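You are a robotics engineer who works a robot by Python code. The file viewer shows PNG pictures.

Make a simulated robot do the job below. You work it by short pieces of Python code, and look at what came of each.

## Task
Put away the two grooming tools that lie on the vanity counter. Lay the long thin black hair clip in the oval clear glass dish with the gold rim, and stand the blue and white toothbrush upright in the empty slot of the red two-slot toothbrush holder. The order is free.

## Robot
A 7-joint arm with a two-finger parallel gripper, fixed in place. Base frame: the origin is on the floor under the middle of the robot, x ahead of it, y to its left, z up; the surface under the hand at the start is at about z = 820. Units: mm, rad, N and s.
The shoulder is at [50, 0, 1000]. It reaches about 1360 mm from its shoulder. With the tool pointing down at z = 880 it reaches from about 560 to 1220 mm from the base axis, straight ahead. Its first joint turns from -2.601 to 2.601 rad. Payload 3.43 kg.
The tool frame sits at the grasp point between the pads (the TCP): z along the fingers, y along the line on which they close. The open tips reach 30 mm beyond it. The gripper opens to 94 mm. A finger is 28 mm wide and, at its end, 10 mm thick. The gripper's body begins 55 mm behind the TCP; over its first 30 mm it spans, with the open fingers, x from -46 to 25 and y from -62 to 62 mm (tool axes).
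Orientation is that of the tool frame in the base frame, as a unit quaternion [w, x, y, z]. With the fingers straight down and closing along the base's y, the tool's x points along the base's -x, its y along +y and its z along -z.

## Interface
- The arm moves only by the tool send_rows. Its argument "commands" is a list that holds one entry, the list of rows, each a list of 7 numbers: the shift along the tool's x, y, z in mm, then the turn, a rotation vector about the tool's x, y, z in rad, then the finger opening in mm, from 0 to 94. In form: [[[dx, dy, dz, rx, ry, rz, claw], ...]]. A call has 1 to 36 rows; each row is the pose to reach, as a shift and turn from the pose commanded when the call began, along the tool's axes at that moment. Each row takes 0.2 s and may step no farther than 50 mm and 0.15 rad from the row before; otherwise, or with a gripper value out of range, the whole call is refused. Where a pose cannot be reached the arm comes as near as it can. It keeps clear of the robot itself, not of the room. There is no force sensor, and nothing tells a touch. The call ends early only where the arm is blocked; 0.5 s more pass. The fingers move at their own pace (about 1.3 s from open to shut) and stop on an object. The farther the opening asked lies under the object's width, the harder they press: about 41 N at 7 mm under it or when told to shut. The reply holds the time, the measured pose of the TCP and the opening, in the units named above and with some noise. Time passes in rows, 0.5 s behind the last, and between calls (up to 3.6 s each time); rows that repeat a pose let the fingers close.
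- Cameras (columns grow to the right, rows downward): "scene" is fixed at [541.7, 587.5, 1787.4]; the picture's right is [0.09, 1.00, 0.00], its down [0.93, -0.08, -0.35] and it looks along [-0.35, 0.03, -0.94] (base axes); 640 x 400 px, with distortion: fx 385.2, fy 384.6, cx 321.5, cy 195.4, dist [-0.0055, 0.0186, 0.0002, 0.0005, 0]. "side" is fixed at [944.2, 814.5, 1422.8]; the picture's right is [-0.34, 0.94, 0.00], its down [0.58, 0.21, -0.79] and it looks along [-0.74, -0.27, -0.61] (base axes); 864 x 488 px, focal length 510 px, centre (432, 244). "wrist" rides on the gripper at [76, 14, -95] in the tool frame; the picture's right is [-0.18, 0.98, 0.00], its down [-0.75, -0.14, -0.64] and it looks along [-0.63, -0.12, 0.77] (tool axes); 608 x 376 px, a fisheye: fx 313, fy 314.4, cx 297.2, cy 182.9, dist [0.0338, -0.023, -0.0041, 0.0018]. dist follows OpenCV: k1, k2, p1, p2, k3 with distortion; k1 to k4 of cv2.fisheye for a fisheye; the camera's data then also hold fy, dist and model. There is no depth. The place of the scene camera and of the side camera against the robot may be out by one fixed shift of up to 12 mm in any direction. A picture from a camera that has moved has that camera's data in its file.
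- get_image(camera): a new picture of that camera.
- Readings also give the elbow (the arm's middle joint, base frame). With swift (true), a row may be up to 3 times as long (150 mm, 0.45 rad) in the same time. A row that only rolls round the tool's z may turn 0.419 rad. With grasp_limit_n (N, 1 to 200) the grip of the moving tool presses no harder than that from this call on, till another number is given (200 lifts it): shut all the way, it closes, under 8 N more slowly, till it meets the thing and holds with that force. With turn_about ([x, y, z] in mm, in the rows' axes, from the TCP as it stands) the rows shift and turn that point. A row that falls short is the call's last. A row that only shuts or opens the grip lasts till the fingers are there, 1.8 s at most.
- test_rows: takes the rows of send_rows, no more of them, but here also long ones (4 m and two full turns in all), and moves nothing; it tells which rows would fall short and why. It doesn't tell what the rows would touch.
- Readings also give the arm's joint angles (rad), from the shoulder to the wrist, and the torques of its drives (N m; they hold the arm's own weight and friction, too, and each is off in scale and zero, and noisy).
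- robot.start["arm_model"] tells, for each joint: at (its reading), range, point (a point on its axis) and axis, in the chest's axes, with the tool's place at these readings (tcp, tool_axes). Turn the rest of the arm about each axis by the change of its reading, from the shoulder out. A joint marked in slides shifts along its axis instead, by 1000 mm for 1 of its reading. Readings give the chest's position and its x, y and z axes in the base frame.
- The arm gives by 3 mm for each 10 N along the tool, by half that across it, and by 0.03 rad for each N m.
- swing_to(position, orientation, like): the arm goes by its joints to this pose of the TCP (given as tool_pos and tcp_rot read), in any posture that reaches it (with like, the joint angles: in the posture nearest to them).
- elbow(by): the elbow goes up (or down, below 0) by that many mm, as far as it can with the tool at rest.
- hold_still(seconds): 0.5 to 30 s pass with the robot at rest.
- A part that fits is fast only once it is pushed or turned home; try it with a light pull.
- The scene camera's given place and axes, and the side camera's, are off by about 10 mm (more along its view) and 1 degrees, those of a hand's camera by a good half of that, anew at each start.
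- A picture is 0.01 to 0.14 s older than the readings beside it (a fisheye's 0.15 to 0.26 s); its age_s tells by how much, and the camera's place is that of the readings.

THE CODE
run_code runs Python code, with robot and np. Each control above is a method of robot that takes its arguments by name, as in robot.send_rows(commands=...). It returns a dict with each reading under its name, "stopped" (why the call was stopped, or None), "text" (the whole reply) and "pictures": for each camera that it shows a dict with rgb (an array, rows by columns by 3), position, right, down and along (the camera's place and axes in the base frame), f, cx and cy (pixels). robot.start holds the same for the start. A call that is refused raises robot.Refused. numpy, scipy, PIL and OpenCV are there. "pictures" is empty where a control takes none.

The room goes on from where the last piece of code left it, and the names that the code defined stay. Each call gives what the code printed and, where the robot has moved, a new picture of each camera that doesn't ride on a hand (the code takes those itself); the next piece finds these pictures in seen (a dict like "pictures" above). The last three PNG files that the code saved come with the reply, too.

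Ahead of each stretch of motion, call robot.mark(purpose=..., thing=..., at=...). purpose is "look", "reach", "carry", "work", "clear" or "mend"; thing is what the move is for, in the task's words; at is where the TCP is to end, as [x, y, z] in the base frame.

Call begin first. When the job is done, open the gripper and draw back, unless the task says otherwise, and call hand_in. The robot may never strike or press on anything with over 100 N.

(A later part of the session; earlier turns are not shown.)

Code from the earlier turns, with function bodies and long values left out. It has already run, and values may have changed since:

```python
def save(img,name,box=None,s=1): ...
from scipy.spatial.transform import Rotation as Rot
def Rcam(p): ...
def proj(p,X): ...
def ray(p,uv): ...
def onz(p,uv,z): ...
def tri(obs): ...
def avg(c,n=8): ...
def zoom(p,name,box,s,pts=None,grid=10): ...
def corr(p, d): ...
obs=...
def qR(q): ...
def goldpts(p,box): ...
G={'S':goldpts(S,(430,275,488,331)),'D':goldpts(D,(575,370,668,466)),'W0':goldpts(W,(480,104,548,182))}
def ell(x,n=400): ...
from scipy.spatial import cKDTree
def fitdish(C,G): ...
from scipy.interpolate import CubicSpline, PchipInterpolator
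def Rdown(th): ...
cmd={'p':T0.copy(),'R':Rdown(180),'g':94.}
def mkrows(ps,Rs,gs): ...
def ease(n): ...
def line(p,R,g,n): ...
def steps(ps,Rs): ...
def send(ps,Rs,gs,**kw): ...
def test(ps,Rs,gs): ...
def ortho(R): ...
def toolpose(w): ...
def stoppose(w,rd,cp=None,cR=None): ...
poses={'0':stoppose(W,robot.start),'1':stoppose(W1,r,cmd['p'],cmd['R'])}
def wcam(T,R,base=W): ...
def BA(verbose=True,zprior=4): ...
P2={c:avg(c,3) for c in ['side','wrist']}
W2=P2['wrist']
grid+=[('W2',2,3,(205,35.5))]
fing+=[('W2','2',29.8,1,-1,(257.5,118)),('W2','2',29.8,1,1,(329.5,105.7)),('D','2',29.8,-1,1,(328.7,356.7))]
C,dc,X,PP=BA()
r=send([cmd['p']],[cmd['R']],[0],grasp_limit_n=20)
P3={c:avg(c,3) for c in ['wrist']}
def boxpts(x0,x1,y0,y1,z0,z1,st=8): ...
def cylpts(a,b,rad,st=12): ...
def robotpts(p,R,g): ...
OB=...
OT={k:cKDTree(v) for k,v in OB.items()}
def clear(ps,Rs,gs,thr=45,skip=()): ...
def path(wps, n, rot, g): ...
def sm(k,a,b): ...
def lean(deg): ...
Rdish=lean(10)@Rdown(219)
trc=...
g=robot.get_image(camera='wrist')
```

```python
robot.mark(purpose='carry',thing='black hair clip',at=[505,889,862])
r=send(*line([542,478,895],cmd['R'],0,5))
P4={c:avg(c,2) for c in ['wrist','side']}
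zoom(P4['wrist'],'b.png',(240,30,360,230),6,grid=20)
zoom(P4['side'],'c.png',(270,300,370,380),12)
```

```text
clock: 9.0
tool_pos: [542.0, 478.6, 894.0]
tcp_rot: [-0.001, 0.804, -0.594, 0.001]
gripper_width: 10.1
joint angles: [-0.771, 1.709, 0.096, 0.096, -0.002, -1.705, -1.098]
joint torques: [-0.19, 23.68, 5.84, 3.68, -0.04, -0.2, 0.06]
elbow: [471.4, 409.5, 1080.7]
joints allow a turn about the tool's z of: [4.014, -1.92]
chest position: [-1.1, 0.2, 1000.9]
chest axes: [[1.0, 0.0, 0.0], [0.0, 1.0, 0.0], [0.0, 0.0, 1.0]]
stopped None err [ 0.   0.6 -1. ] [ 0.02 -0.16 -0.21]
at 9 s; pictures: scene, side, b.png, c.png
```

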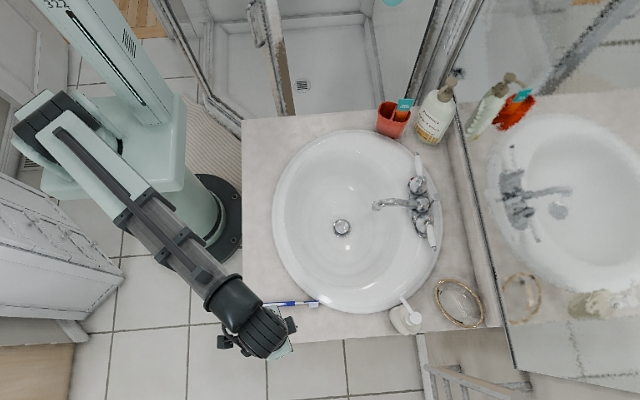

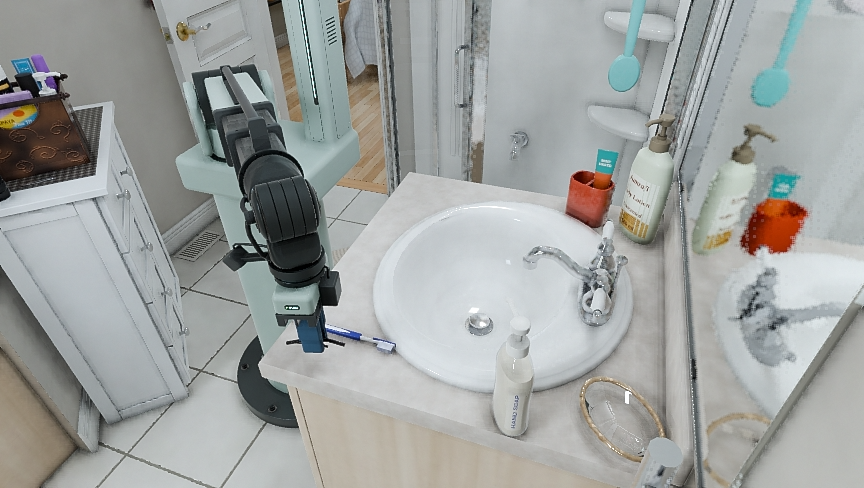

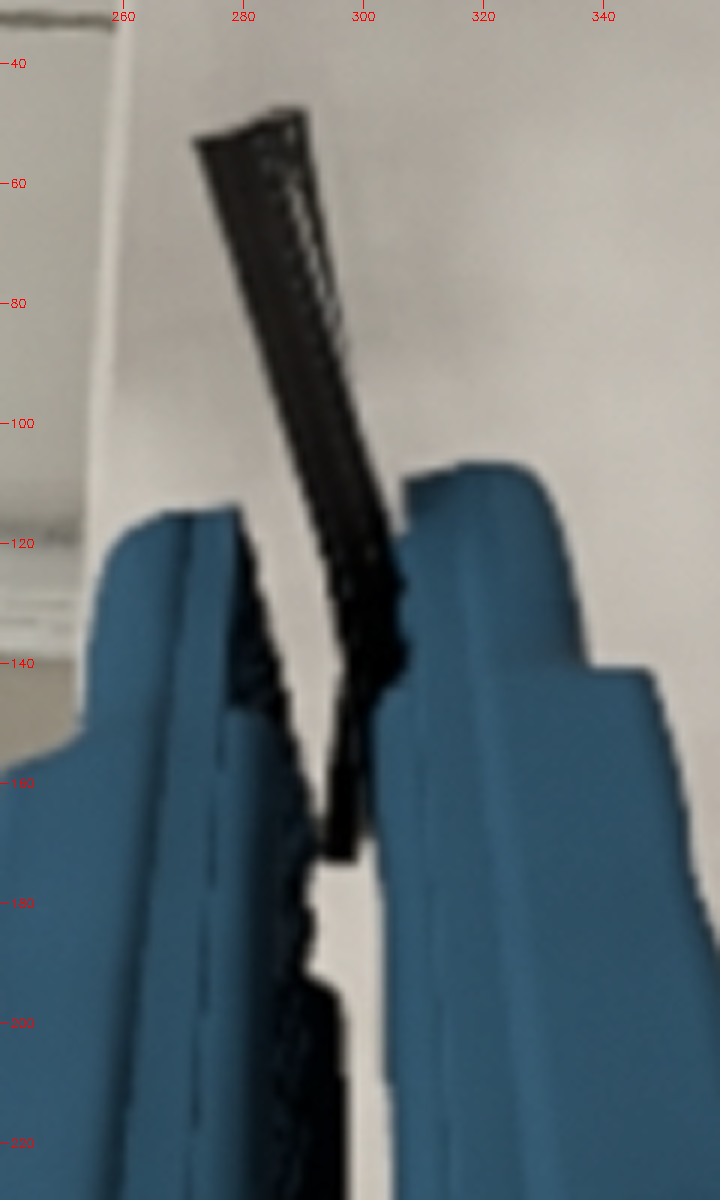

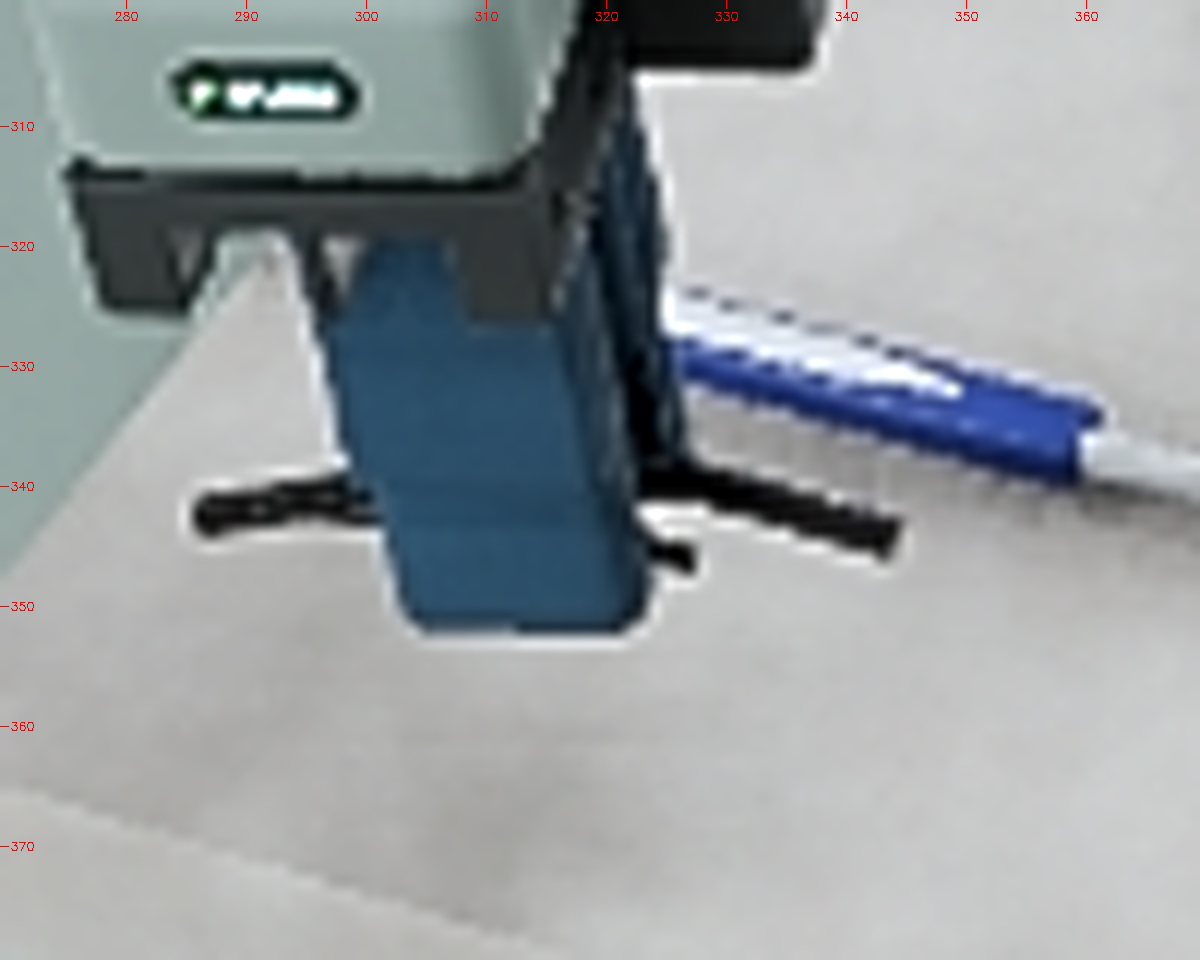

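```python
Rdish=lean(9)@Rdown(219)
trc=path([(530,520,965),(505,620,1035),(490,750,1068),(498,858,1015),(504,887,912)],26,lambda k:lean(9*sm(k,.25,.85))@Rdown(287.3+(219-287.3)*sm(k,.0,.85)),0)
test(*trc); clear(*trc); print(np.round(trc[0]).tolist())
assert steps(*trc[:2])[1]<0.15
r=send(*trc)
P5={c:avg(c,3) for c in ['wrist','side','scene']}
zoom(P5['wrist'],'a.png',(0,0,608,376),2,grid=50)
zoom(P5['side'],'b.png',(480,200,760,488),4,grid=20)
zoom(P5['scene'],'c.png',(370,220,550,400),6,grid=20)
```

```text
(np.float64(34.64654533797191), 0.12705618650483044)
every row is in reach
{('fing', 'soap'): (39, 14), ('body', 'mirror'): (28, 25), ('body', 'soap'): (30, 25), ('wrist', 'mirror'): (40, 24), ('fing', 'splash'): (42, 25)}
[[542.0, 479.0, 897.0], [541.0, 482.0, 902.0], [540.0, 486.0, 912.0], [538.0, 493.0, 924.0], [535.0, 502.0, 939.0], [532.0, 513.0, 957.0], [528.0, 529.0, 975.0], [522.0, 548.0, 992.0], [516.0, 572.0, 1009.0], [510.0, 599.0, 1024.0], [503.0, 629.0, 1039.0], [498.0, 660.0, 1053.0], [493.0, 693.0, 1063.0], [491.0, 727.0, 1068.0], [490.0, 761.0, 1067.0], [492.0, 795.0, 1059.0], [494.0, 824.0, 1045.0], [497.0, 848.0, 1027.0], [499.0, 864.0, 1006.0], [500.0, 874.0, 984.0], [502.0, 879.0, 964.0], [503.0, 883.0, 946.0], [503.0, 885.0, 931.0], [504.0, 886.0, 921.0], [504.0, 887.0, 914.0], [504.0, 887.0, 912.0]]
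clock: 14.5
tool_pos: [503.0, 887.1, 912.7]
tcp_rot: [0.029, -0.335, 0.939, 0.074]
gripper_width: 10.1
joint angles: [-1.084, 1.684, 0.237, 0.237, 0.072, -1.541, 0.401]
joint torques: [0.8, 32.73, 4.57, 3.25, 0.03, 0.13, -0.03]
elbow: [457.1, 769.7, 1100.3]
joints allow a turn about the tool's z of: [2.618, -3.316]
chest position: [-1.1, 0.2, 1000.9]
chest axes: [[1.0, 0.0, 0.0], [0.0, 1.0, 0.0], [0.0, 0.0, 1.0]]
stopped None err [-1.   0.1  0.7] [ 0.11 -0.32  0.24]
at 15 s; pictures: scene, side, a.png, b.png, c.png
```

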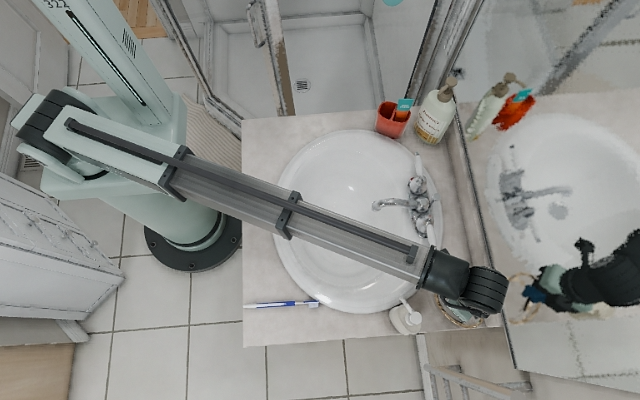

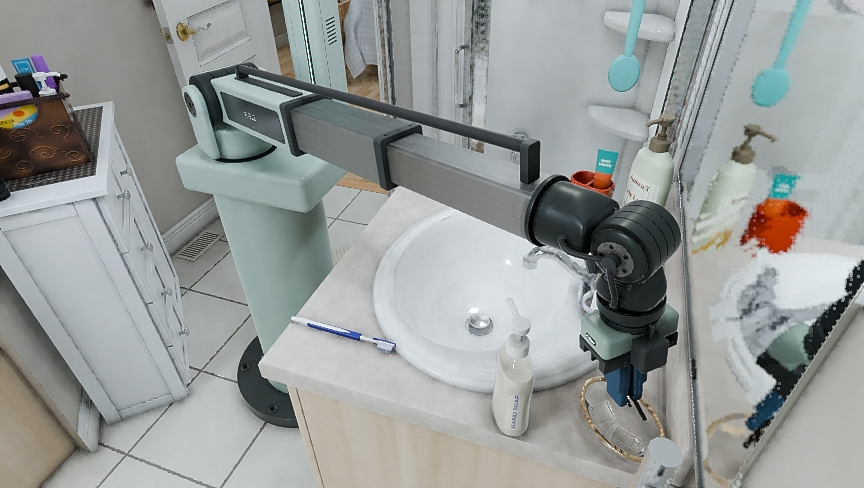

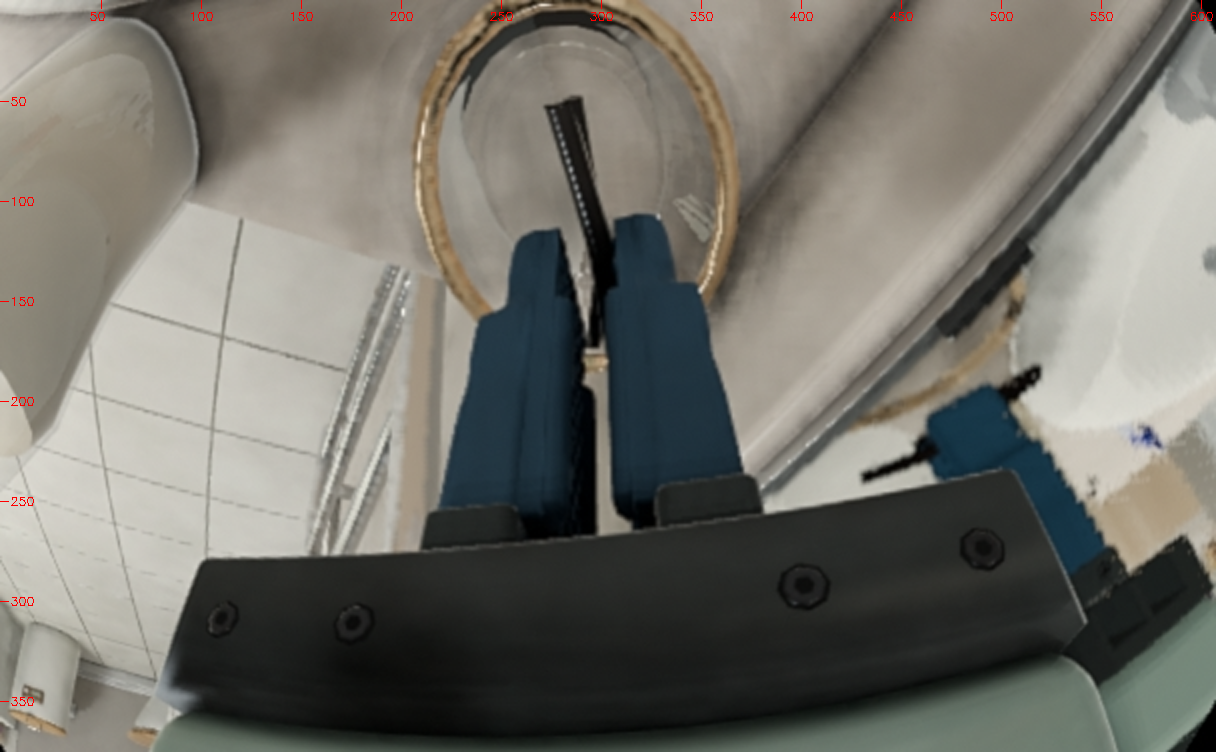

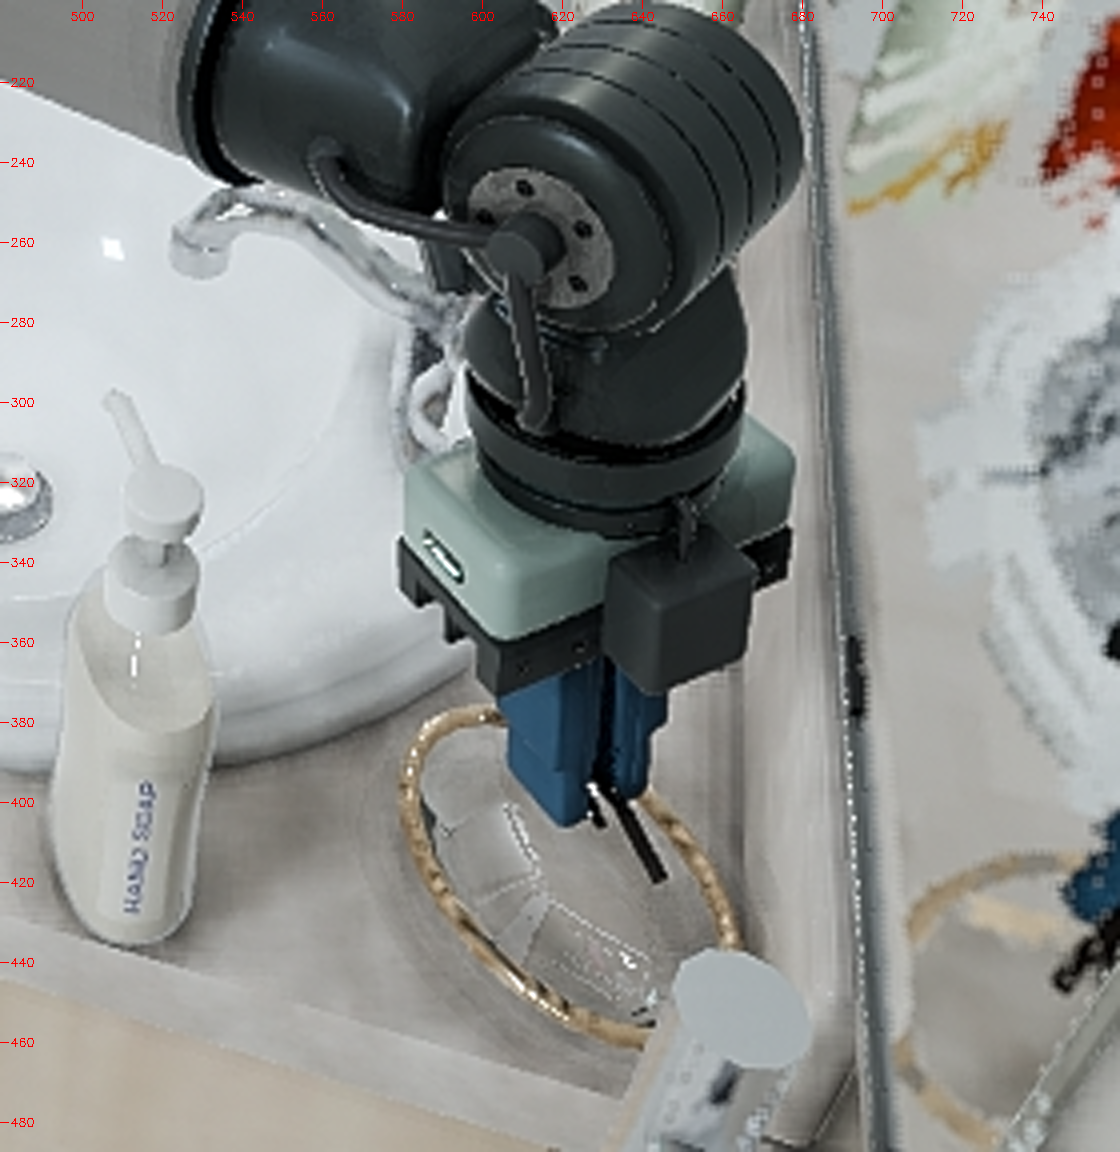

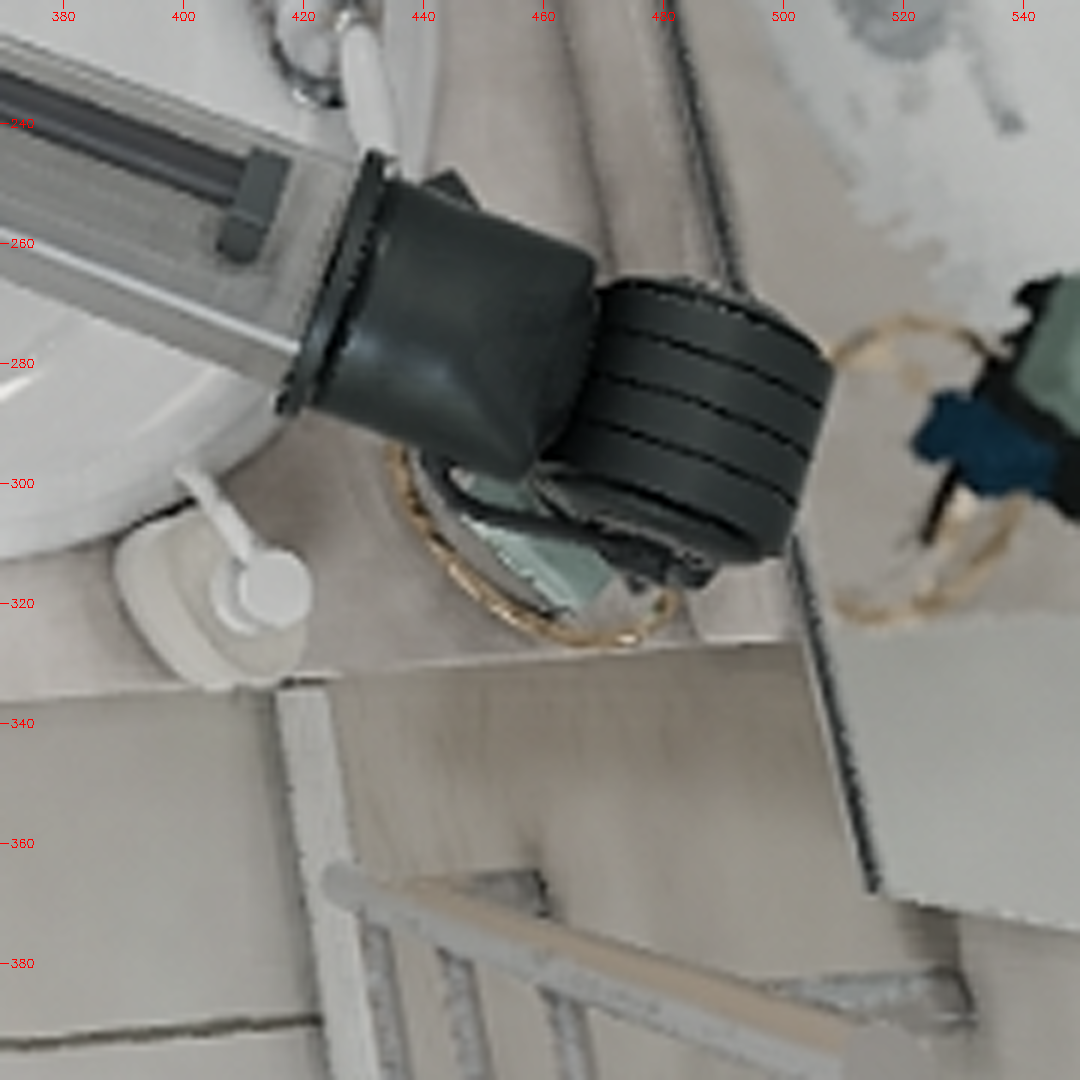

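```python
W5=P5['wrist']; poses['5']=stoppose(W5,r,cmd['p'],cmd['R'])
C['W5']=corr(wcam(*poses['5']),dc['W'])
g5=goldpts(W5,(200,0,375,190))
im=W5['rgb'].astype(int); 
G['W5']=g5[::3]; print(len(g5))
dish,e=fitdish(C,G); print(dish.round(2),np.degrees(dish[5]),e)
for uv in [(285,20),(331,80),(232,62),(236,90)]: print(onz(C['W5'],uv,825).round())
pts=proj(C['W5'],ell(dish,40))
zoom(W5,'a.png',(180,0,400,200),6,pts=pts,grid=20)
fin=np.array([dish[0]-.5,dish[1]-6,862]); print(fin)
clear([fin],[Rdish],[24])
```

```text
[[503.6, 887.8, 912.8], [503.0, 887.1, 912.7], [504.0, 887.0, 912.0]]
3946
[507.31 896.55 846.01  61.25  41.77   0.7 ] 39.83296675923939 2.7072986641688184
[470. 875. 825.]
[490. 918. 825.]
[505. 859. 825.]
[521. 868. 825.]
[506.80670955 890.55415538 862.        ]
{('fing', 'splash'): (29, 0), ('fing', 'counter'): (9, 0), ('body', 'soap'): (25, 0), ('body', 'mirror'): (24, 0), ('body', 'splash'): (30, 0), ('cam', 'tap'): (29, 0), ('wrist', 'soap'): (40, 0), ('wrist', 'mirror'): (36, 0), ('arm', 'soap'): (27, 0)}
at 15 s; pictures: a.png
```

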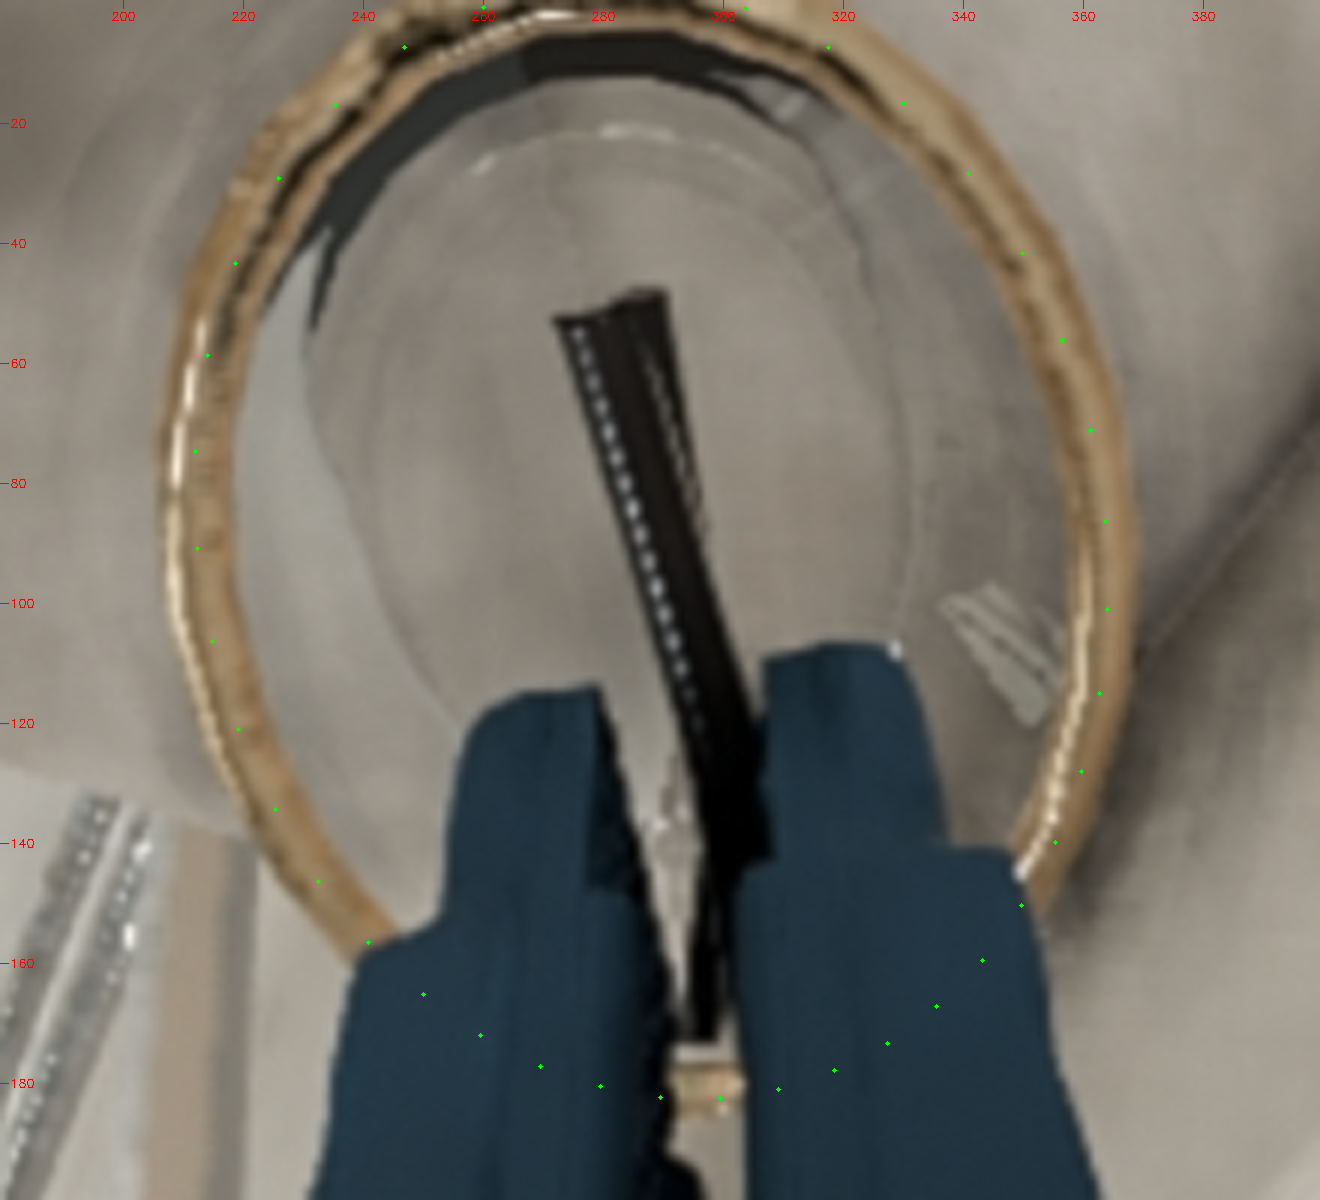

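```python
r=send(*line([507,891.3,861],Rdish,0,8))
P6={c:avg(c,2) for c in ['wrist','side']}
zoom(P6['wrist'],'a.png',(150,0,450,270),4,grid=20)
zoom(P6['side'],'b.png',(480,240,760,488),4,grid=20)
```

```text
clock: 16.3
tool_pos: [507.5, 892.1, 864.7]
tcp_rot: [0.03, -0.334, 0.939, 0.075]
gripper_width: 10.1
joint angles: [-1.082, 1.635, 0.237, 0.237, 0.072, -1.491, 0.398]
joint torques: [-0.77, 25.1, -0.37, -0.74, 0.17, -0.55, -0.1]
elbow: [461.4, 772.4, 1057.7]
joints allow a turn about the tool's z of: [2.618, -3.316]
chest position: [-1.2, 0.0, 1000.9]
chest axes: [[1.0, 0.0, 0.0001], [0.0, 1.0, 0.0002], [-0.0001, -0.0002, 1.0]]
stopped None err [0.5 0.8 3.7] [ 0.26 -0.38  0.13]
at 16 s; pictures: scene, side, a.png, b.png
```

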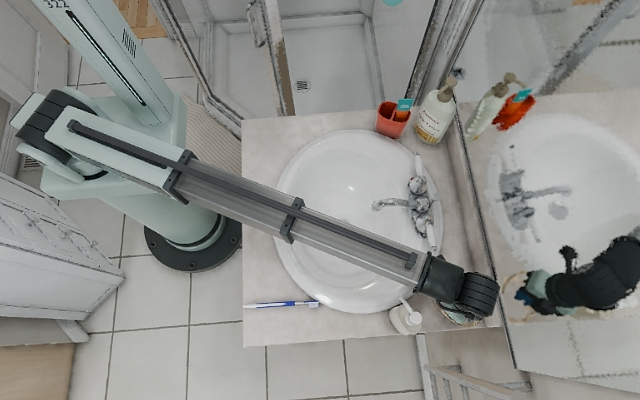

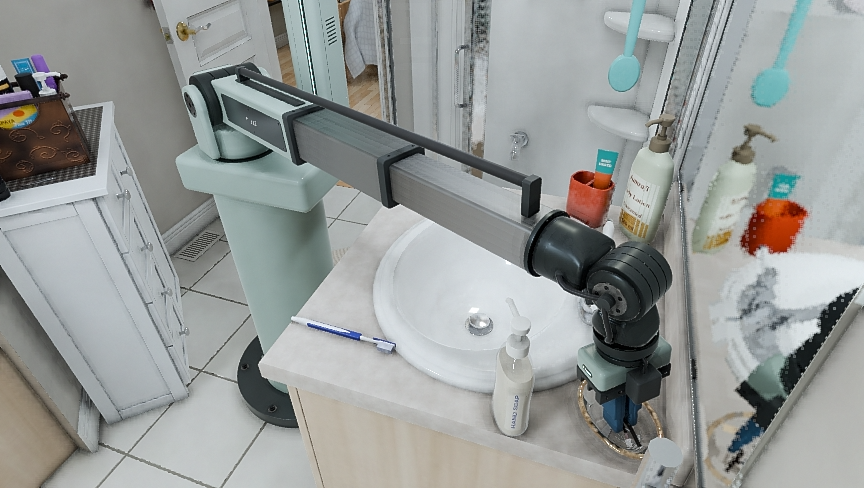

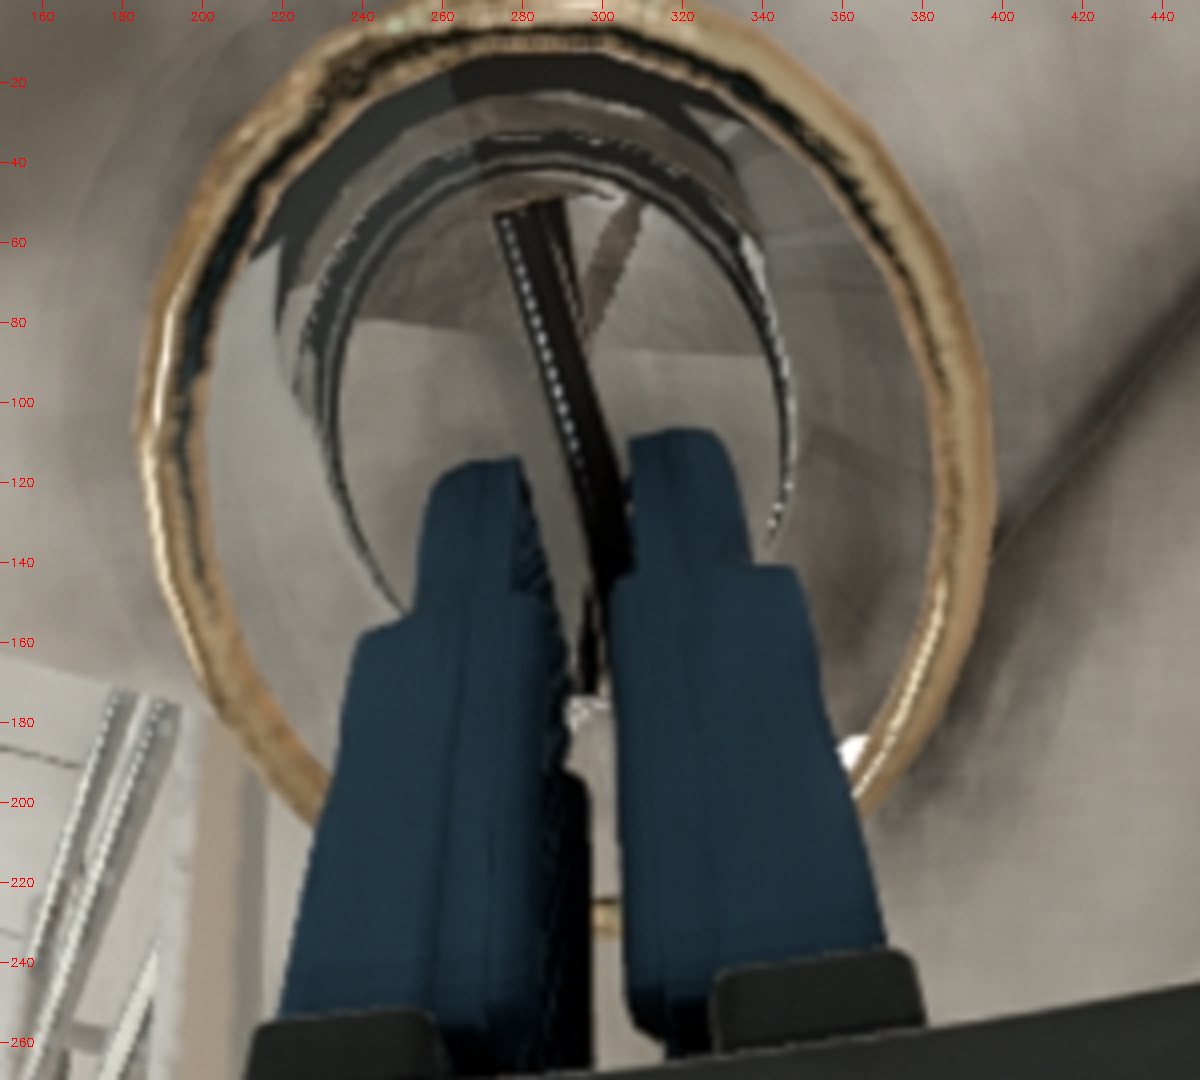

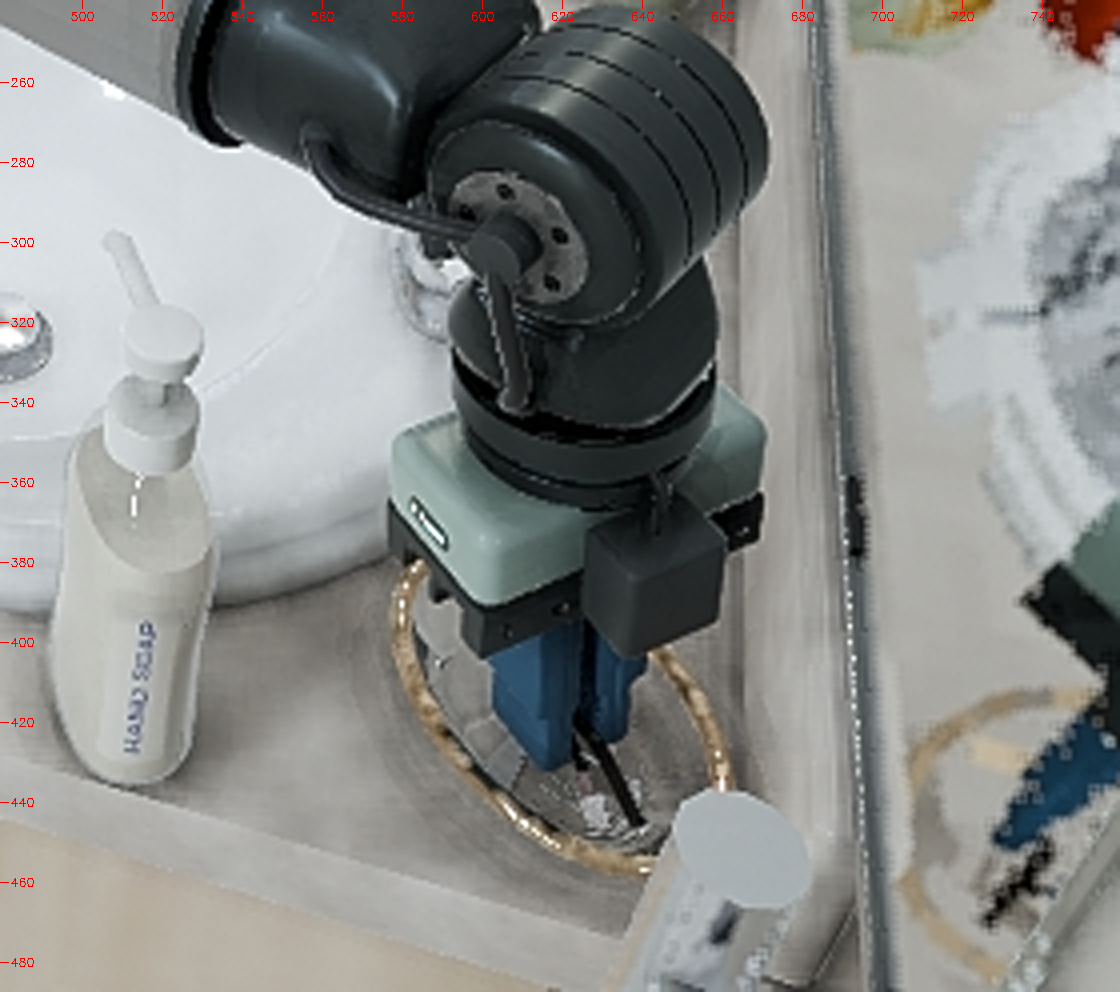

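```python
robot.mark(purpose='clear',thing='black hair clip',at=[507,891,867])
p=cmd['p'].copy()
r=send([p+[0,0,3],p+[0,0,5.5],p+[0,0,6],p+[0,0,6],p+[0,0,6]],[Rdish]*5,[0,0,24,24,24])
P7={c:avg(c,2) for c in ['wrist','side']}
zoom(P7['wrist'],'a.png',(150,0,450,270),4,grid=20)
zoom(P7['side'],'b.png',(560,350,700,488),7,grid=20)
```

```text
clock: 17.8
tool_pos: [508.1, 891.7, 866.8]
tcp_rot: [0.028, -0.335, 0.939, 0.074]
gripper_width: 23.9
joint angles: [-1.084, 1.637, 0.237, 0.237, 0.072, -1.494, 0.398]
joint torques: [0.05, 33.39, 2.94, 1.86, 0.03, 0.09, -0.04]
elbow: [459.2, 772.1, 1057.9]
joints allow a turn about the tool's z of: [2.618, -3.316]
chest position: [-1.1, 0.2, 1000.9]
chest axes: [[1.0, 0.0, 0.0], [0.0, 1.0, 0.0], [0.0, 0.0, 1.0]]
stopped None err [ 1.1  0.4 -0.2] [ 0.07 -0.21  0.25]
at 18 s; pictures: scene, side, a.png, b.png
```

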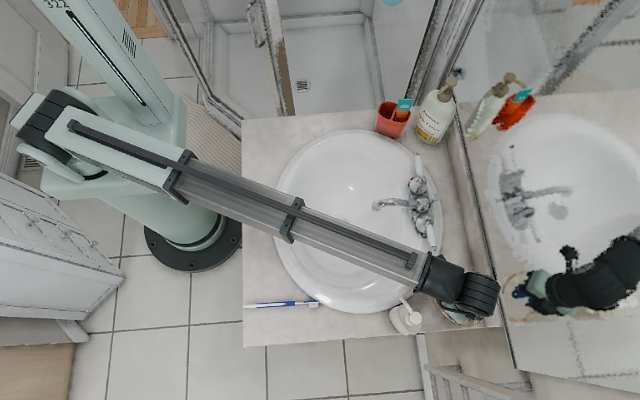

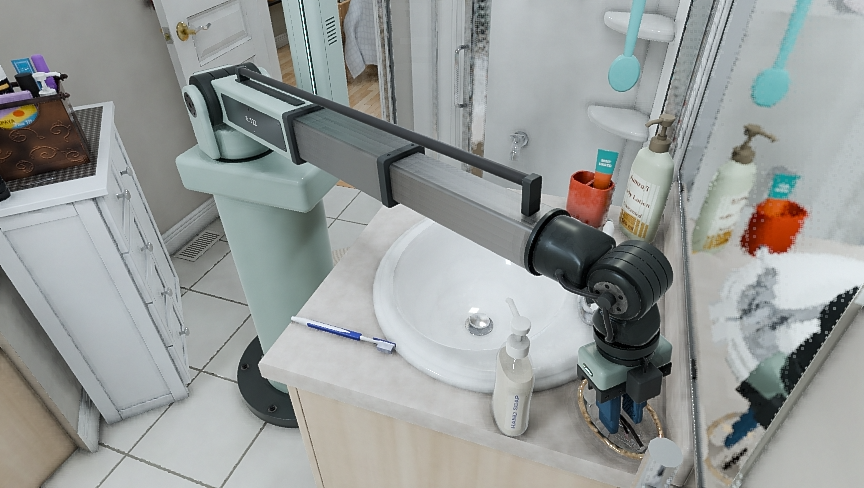

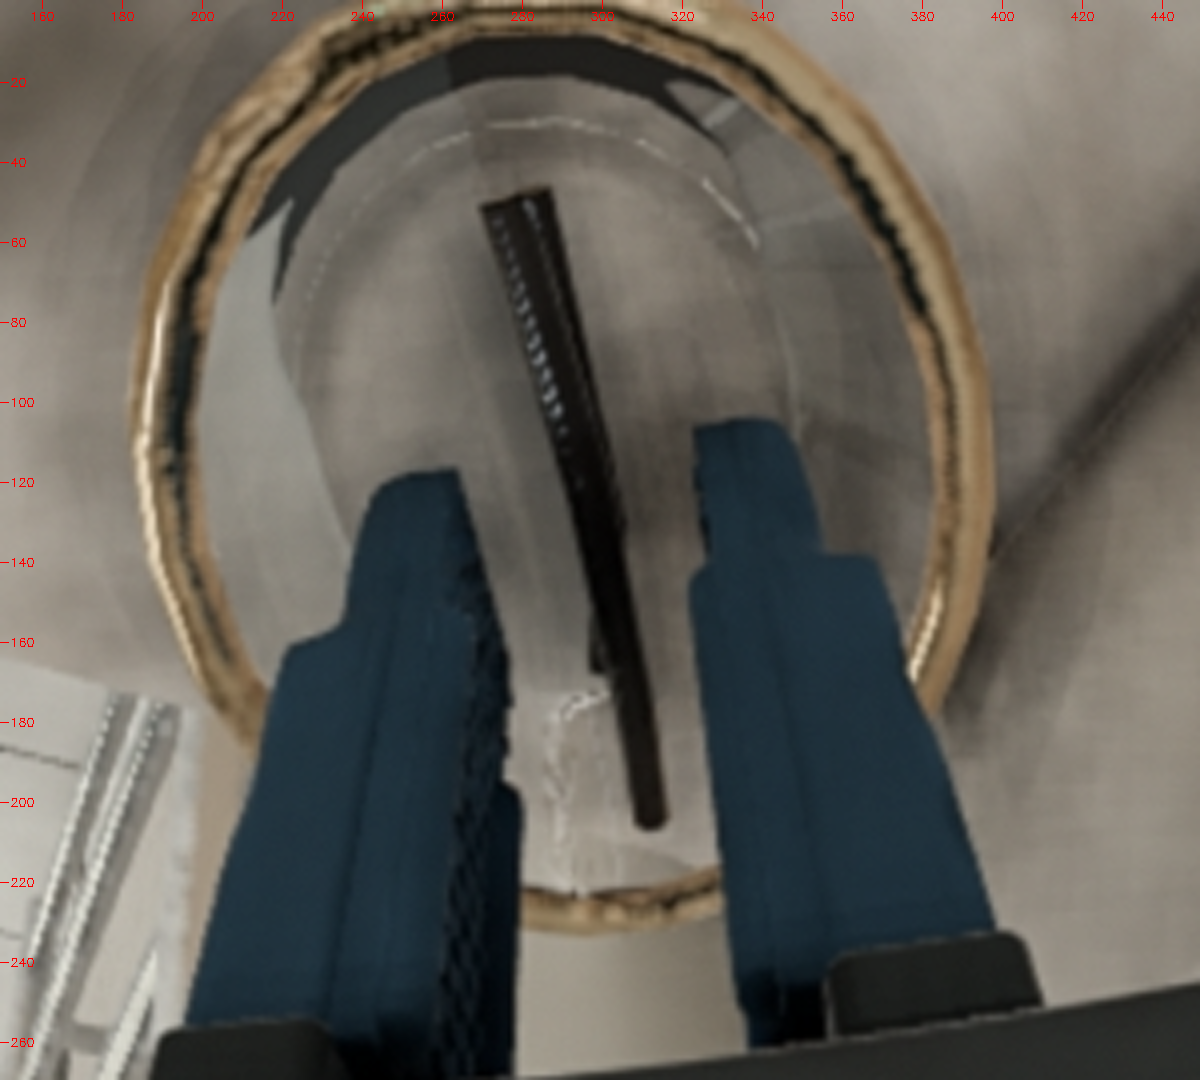

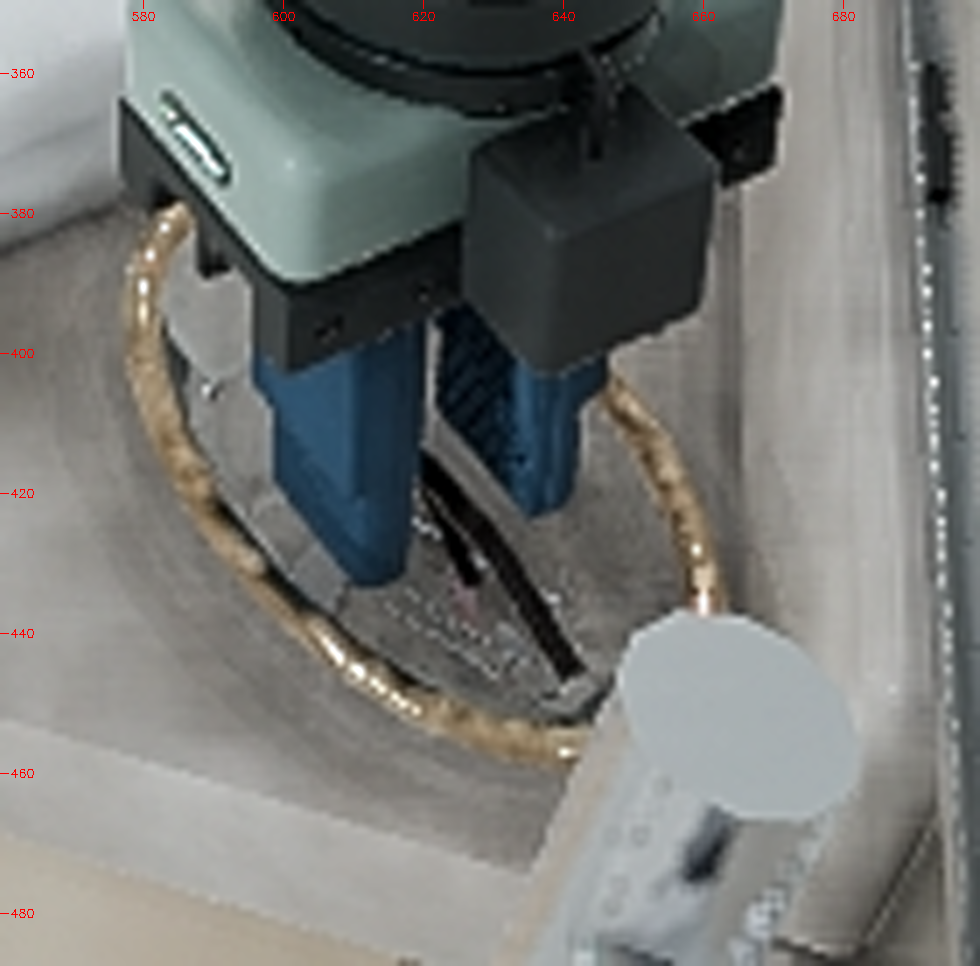

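```python
tr=line([503,884,960],Rdish,24,7); clear(*tr)
robot.mark(purpose='clear',thing='black hair clip',at=[503,884,960])
save_cmd=dict(cmd); cmd.update(p=tr[0][-1],R=Rdish)
def patht(wps,n,rot,g):
    ps,_,_=path(wps,n,lambda k:None,0); t=np.arange(1,n+1)/n
    return ps,[rot(k) for k in t],[g(k) if callable(g) else g for k in t]
def trap(k,a,b,e=.25):
    t=np.clip((k-a)/(b-a),0,1); v=1/(1-e)
    return v*t*t/(2*e) if t<e else (1-v*(1-t)**2/(2*e) if t>1-e else v*(t-e/2))
tr2=patht([(497,858,1022),(482,755,1068),(474,620,1020),(477,520,945),(477.3,496,900)],26,lambda k:lean(9*(1-sm(k,.2,.6)))@Rdown(219+(89.7-219)*trap(k,.14,.97)),lambda k:24 if k<.5 else 40)
st=steps(*tr2[:2]); print(st); clear(*tr2)
cmd.update(save_cmd)
assert st[1]<0.15
r=send(*tr)
test(*tr2)
robot.mark(purpose='reach',thing='blue and white toothbrush',at=[477,496,851])
r=send(*tr2)
P8={c:avg(c,3) for c in ['wrist','side','scene']}
zoom(P8['wrist'],'a.png',(0,0,608,376),2,grid=50)
zoom(P8['wrist'],'b.png',(200,0,400,260),5,grid=20)
zoom(P8['side'],'c.png',(270,260,410,370),9)
```

```text
{('fing', 'mirror'): (41, 3), ('fing', 'splash'): (28, 0), ('fing', 'counter'): (19, 0), ('body', 'soap'): (27, 0), ('body', 'mirror'): (24, 0), ('body', 'splash'): (38, 0), ('cam', 'tap'): (37, 0), ('wrist', 'mirror'): (36, 0), ('arm', 'soap'): (35, 0)}
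(np.float64(30.657413058933525), 0.1412454114624682)
{('fing', 'mirror'): (44, 0), ('body', 'mirror'): (31, 0), ('wrist', 'mirror'): (44, 0), ('fing', 'soap'): (30, 12)}
clock: 19.7
tool_pos: [502.9, 884.2, 959.9]
tcp_rot: [0.028, -0.335, 0.939, 0.074]
gripper_width: 23.9
joint angles: [-1.084, 1.733, 0.239, 0.239, 0.072, -1.59, 0.405]
joint torques: [-0.35, 32.84, 6.75, 4.62, 0.0, -0.03, 0.02]
elbow: [454.3, 763.9, 1141.3]
joints allow a turn about the tool's z of: [2.443, -3.316]
chest position: [-1.1, 0.2, 1000.9]
chest axes: [[1.0, 0.0, 0.0], [0.0, 1.0, 0.0], [0.0, 0.0, 1.0]]
stopped None err [-0.1  0.2 -0.1] [ 0.07 -0.21  0.25]
(np.float64(30.657413058933525), 0.1412454114624682)
every row is in reach
clock: 25.1
tool_pos: [476.5, 496.3, 900.8]
tcp_rot: [-0.002, 0.708, 0.706, -0.001]
gripper_width: 40.1
joint angles: [-0.859, 1.723, 0.082, 0.082, 0.003, -1.723, 2.433]
joint torques: [0.39, 22.31, 6.09, 4.03, -0.02, 0.07, -0.08]
elbow: [414.7, 420.0, 1083.3]
joints allow a turn about the tool's z of: [0.524, -5.411]
chest position: [-1.1, 0.2, 1000.9]
chest axes: [[1.0, 0.0, 0.0], [0.0, 1.0, 0.0], [0.0, 0.0, 1.0]]
stopped None err [-0.8  0.3  0.8] [0.08 0.24 0.14]
at 25 s; pictures: scene, side, a.png, b.png, c.png
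```

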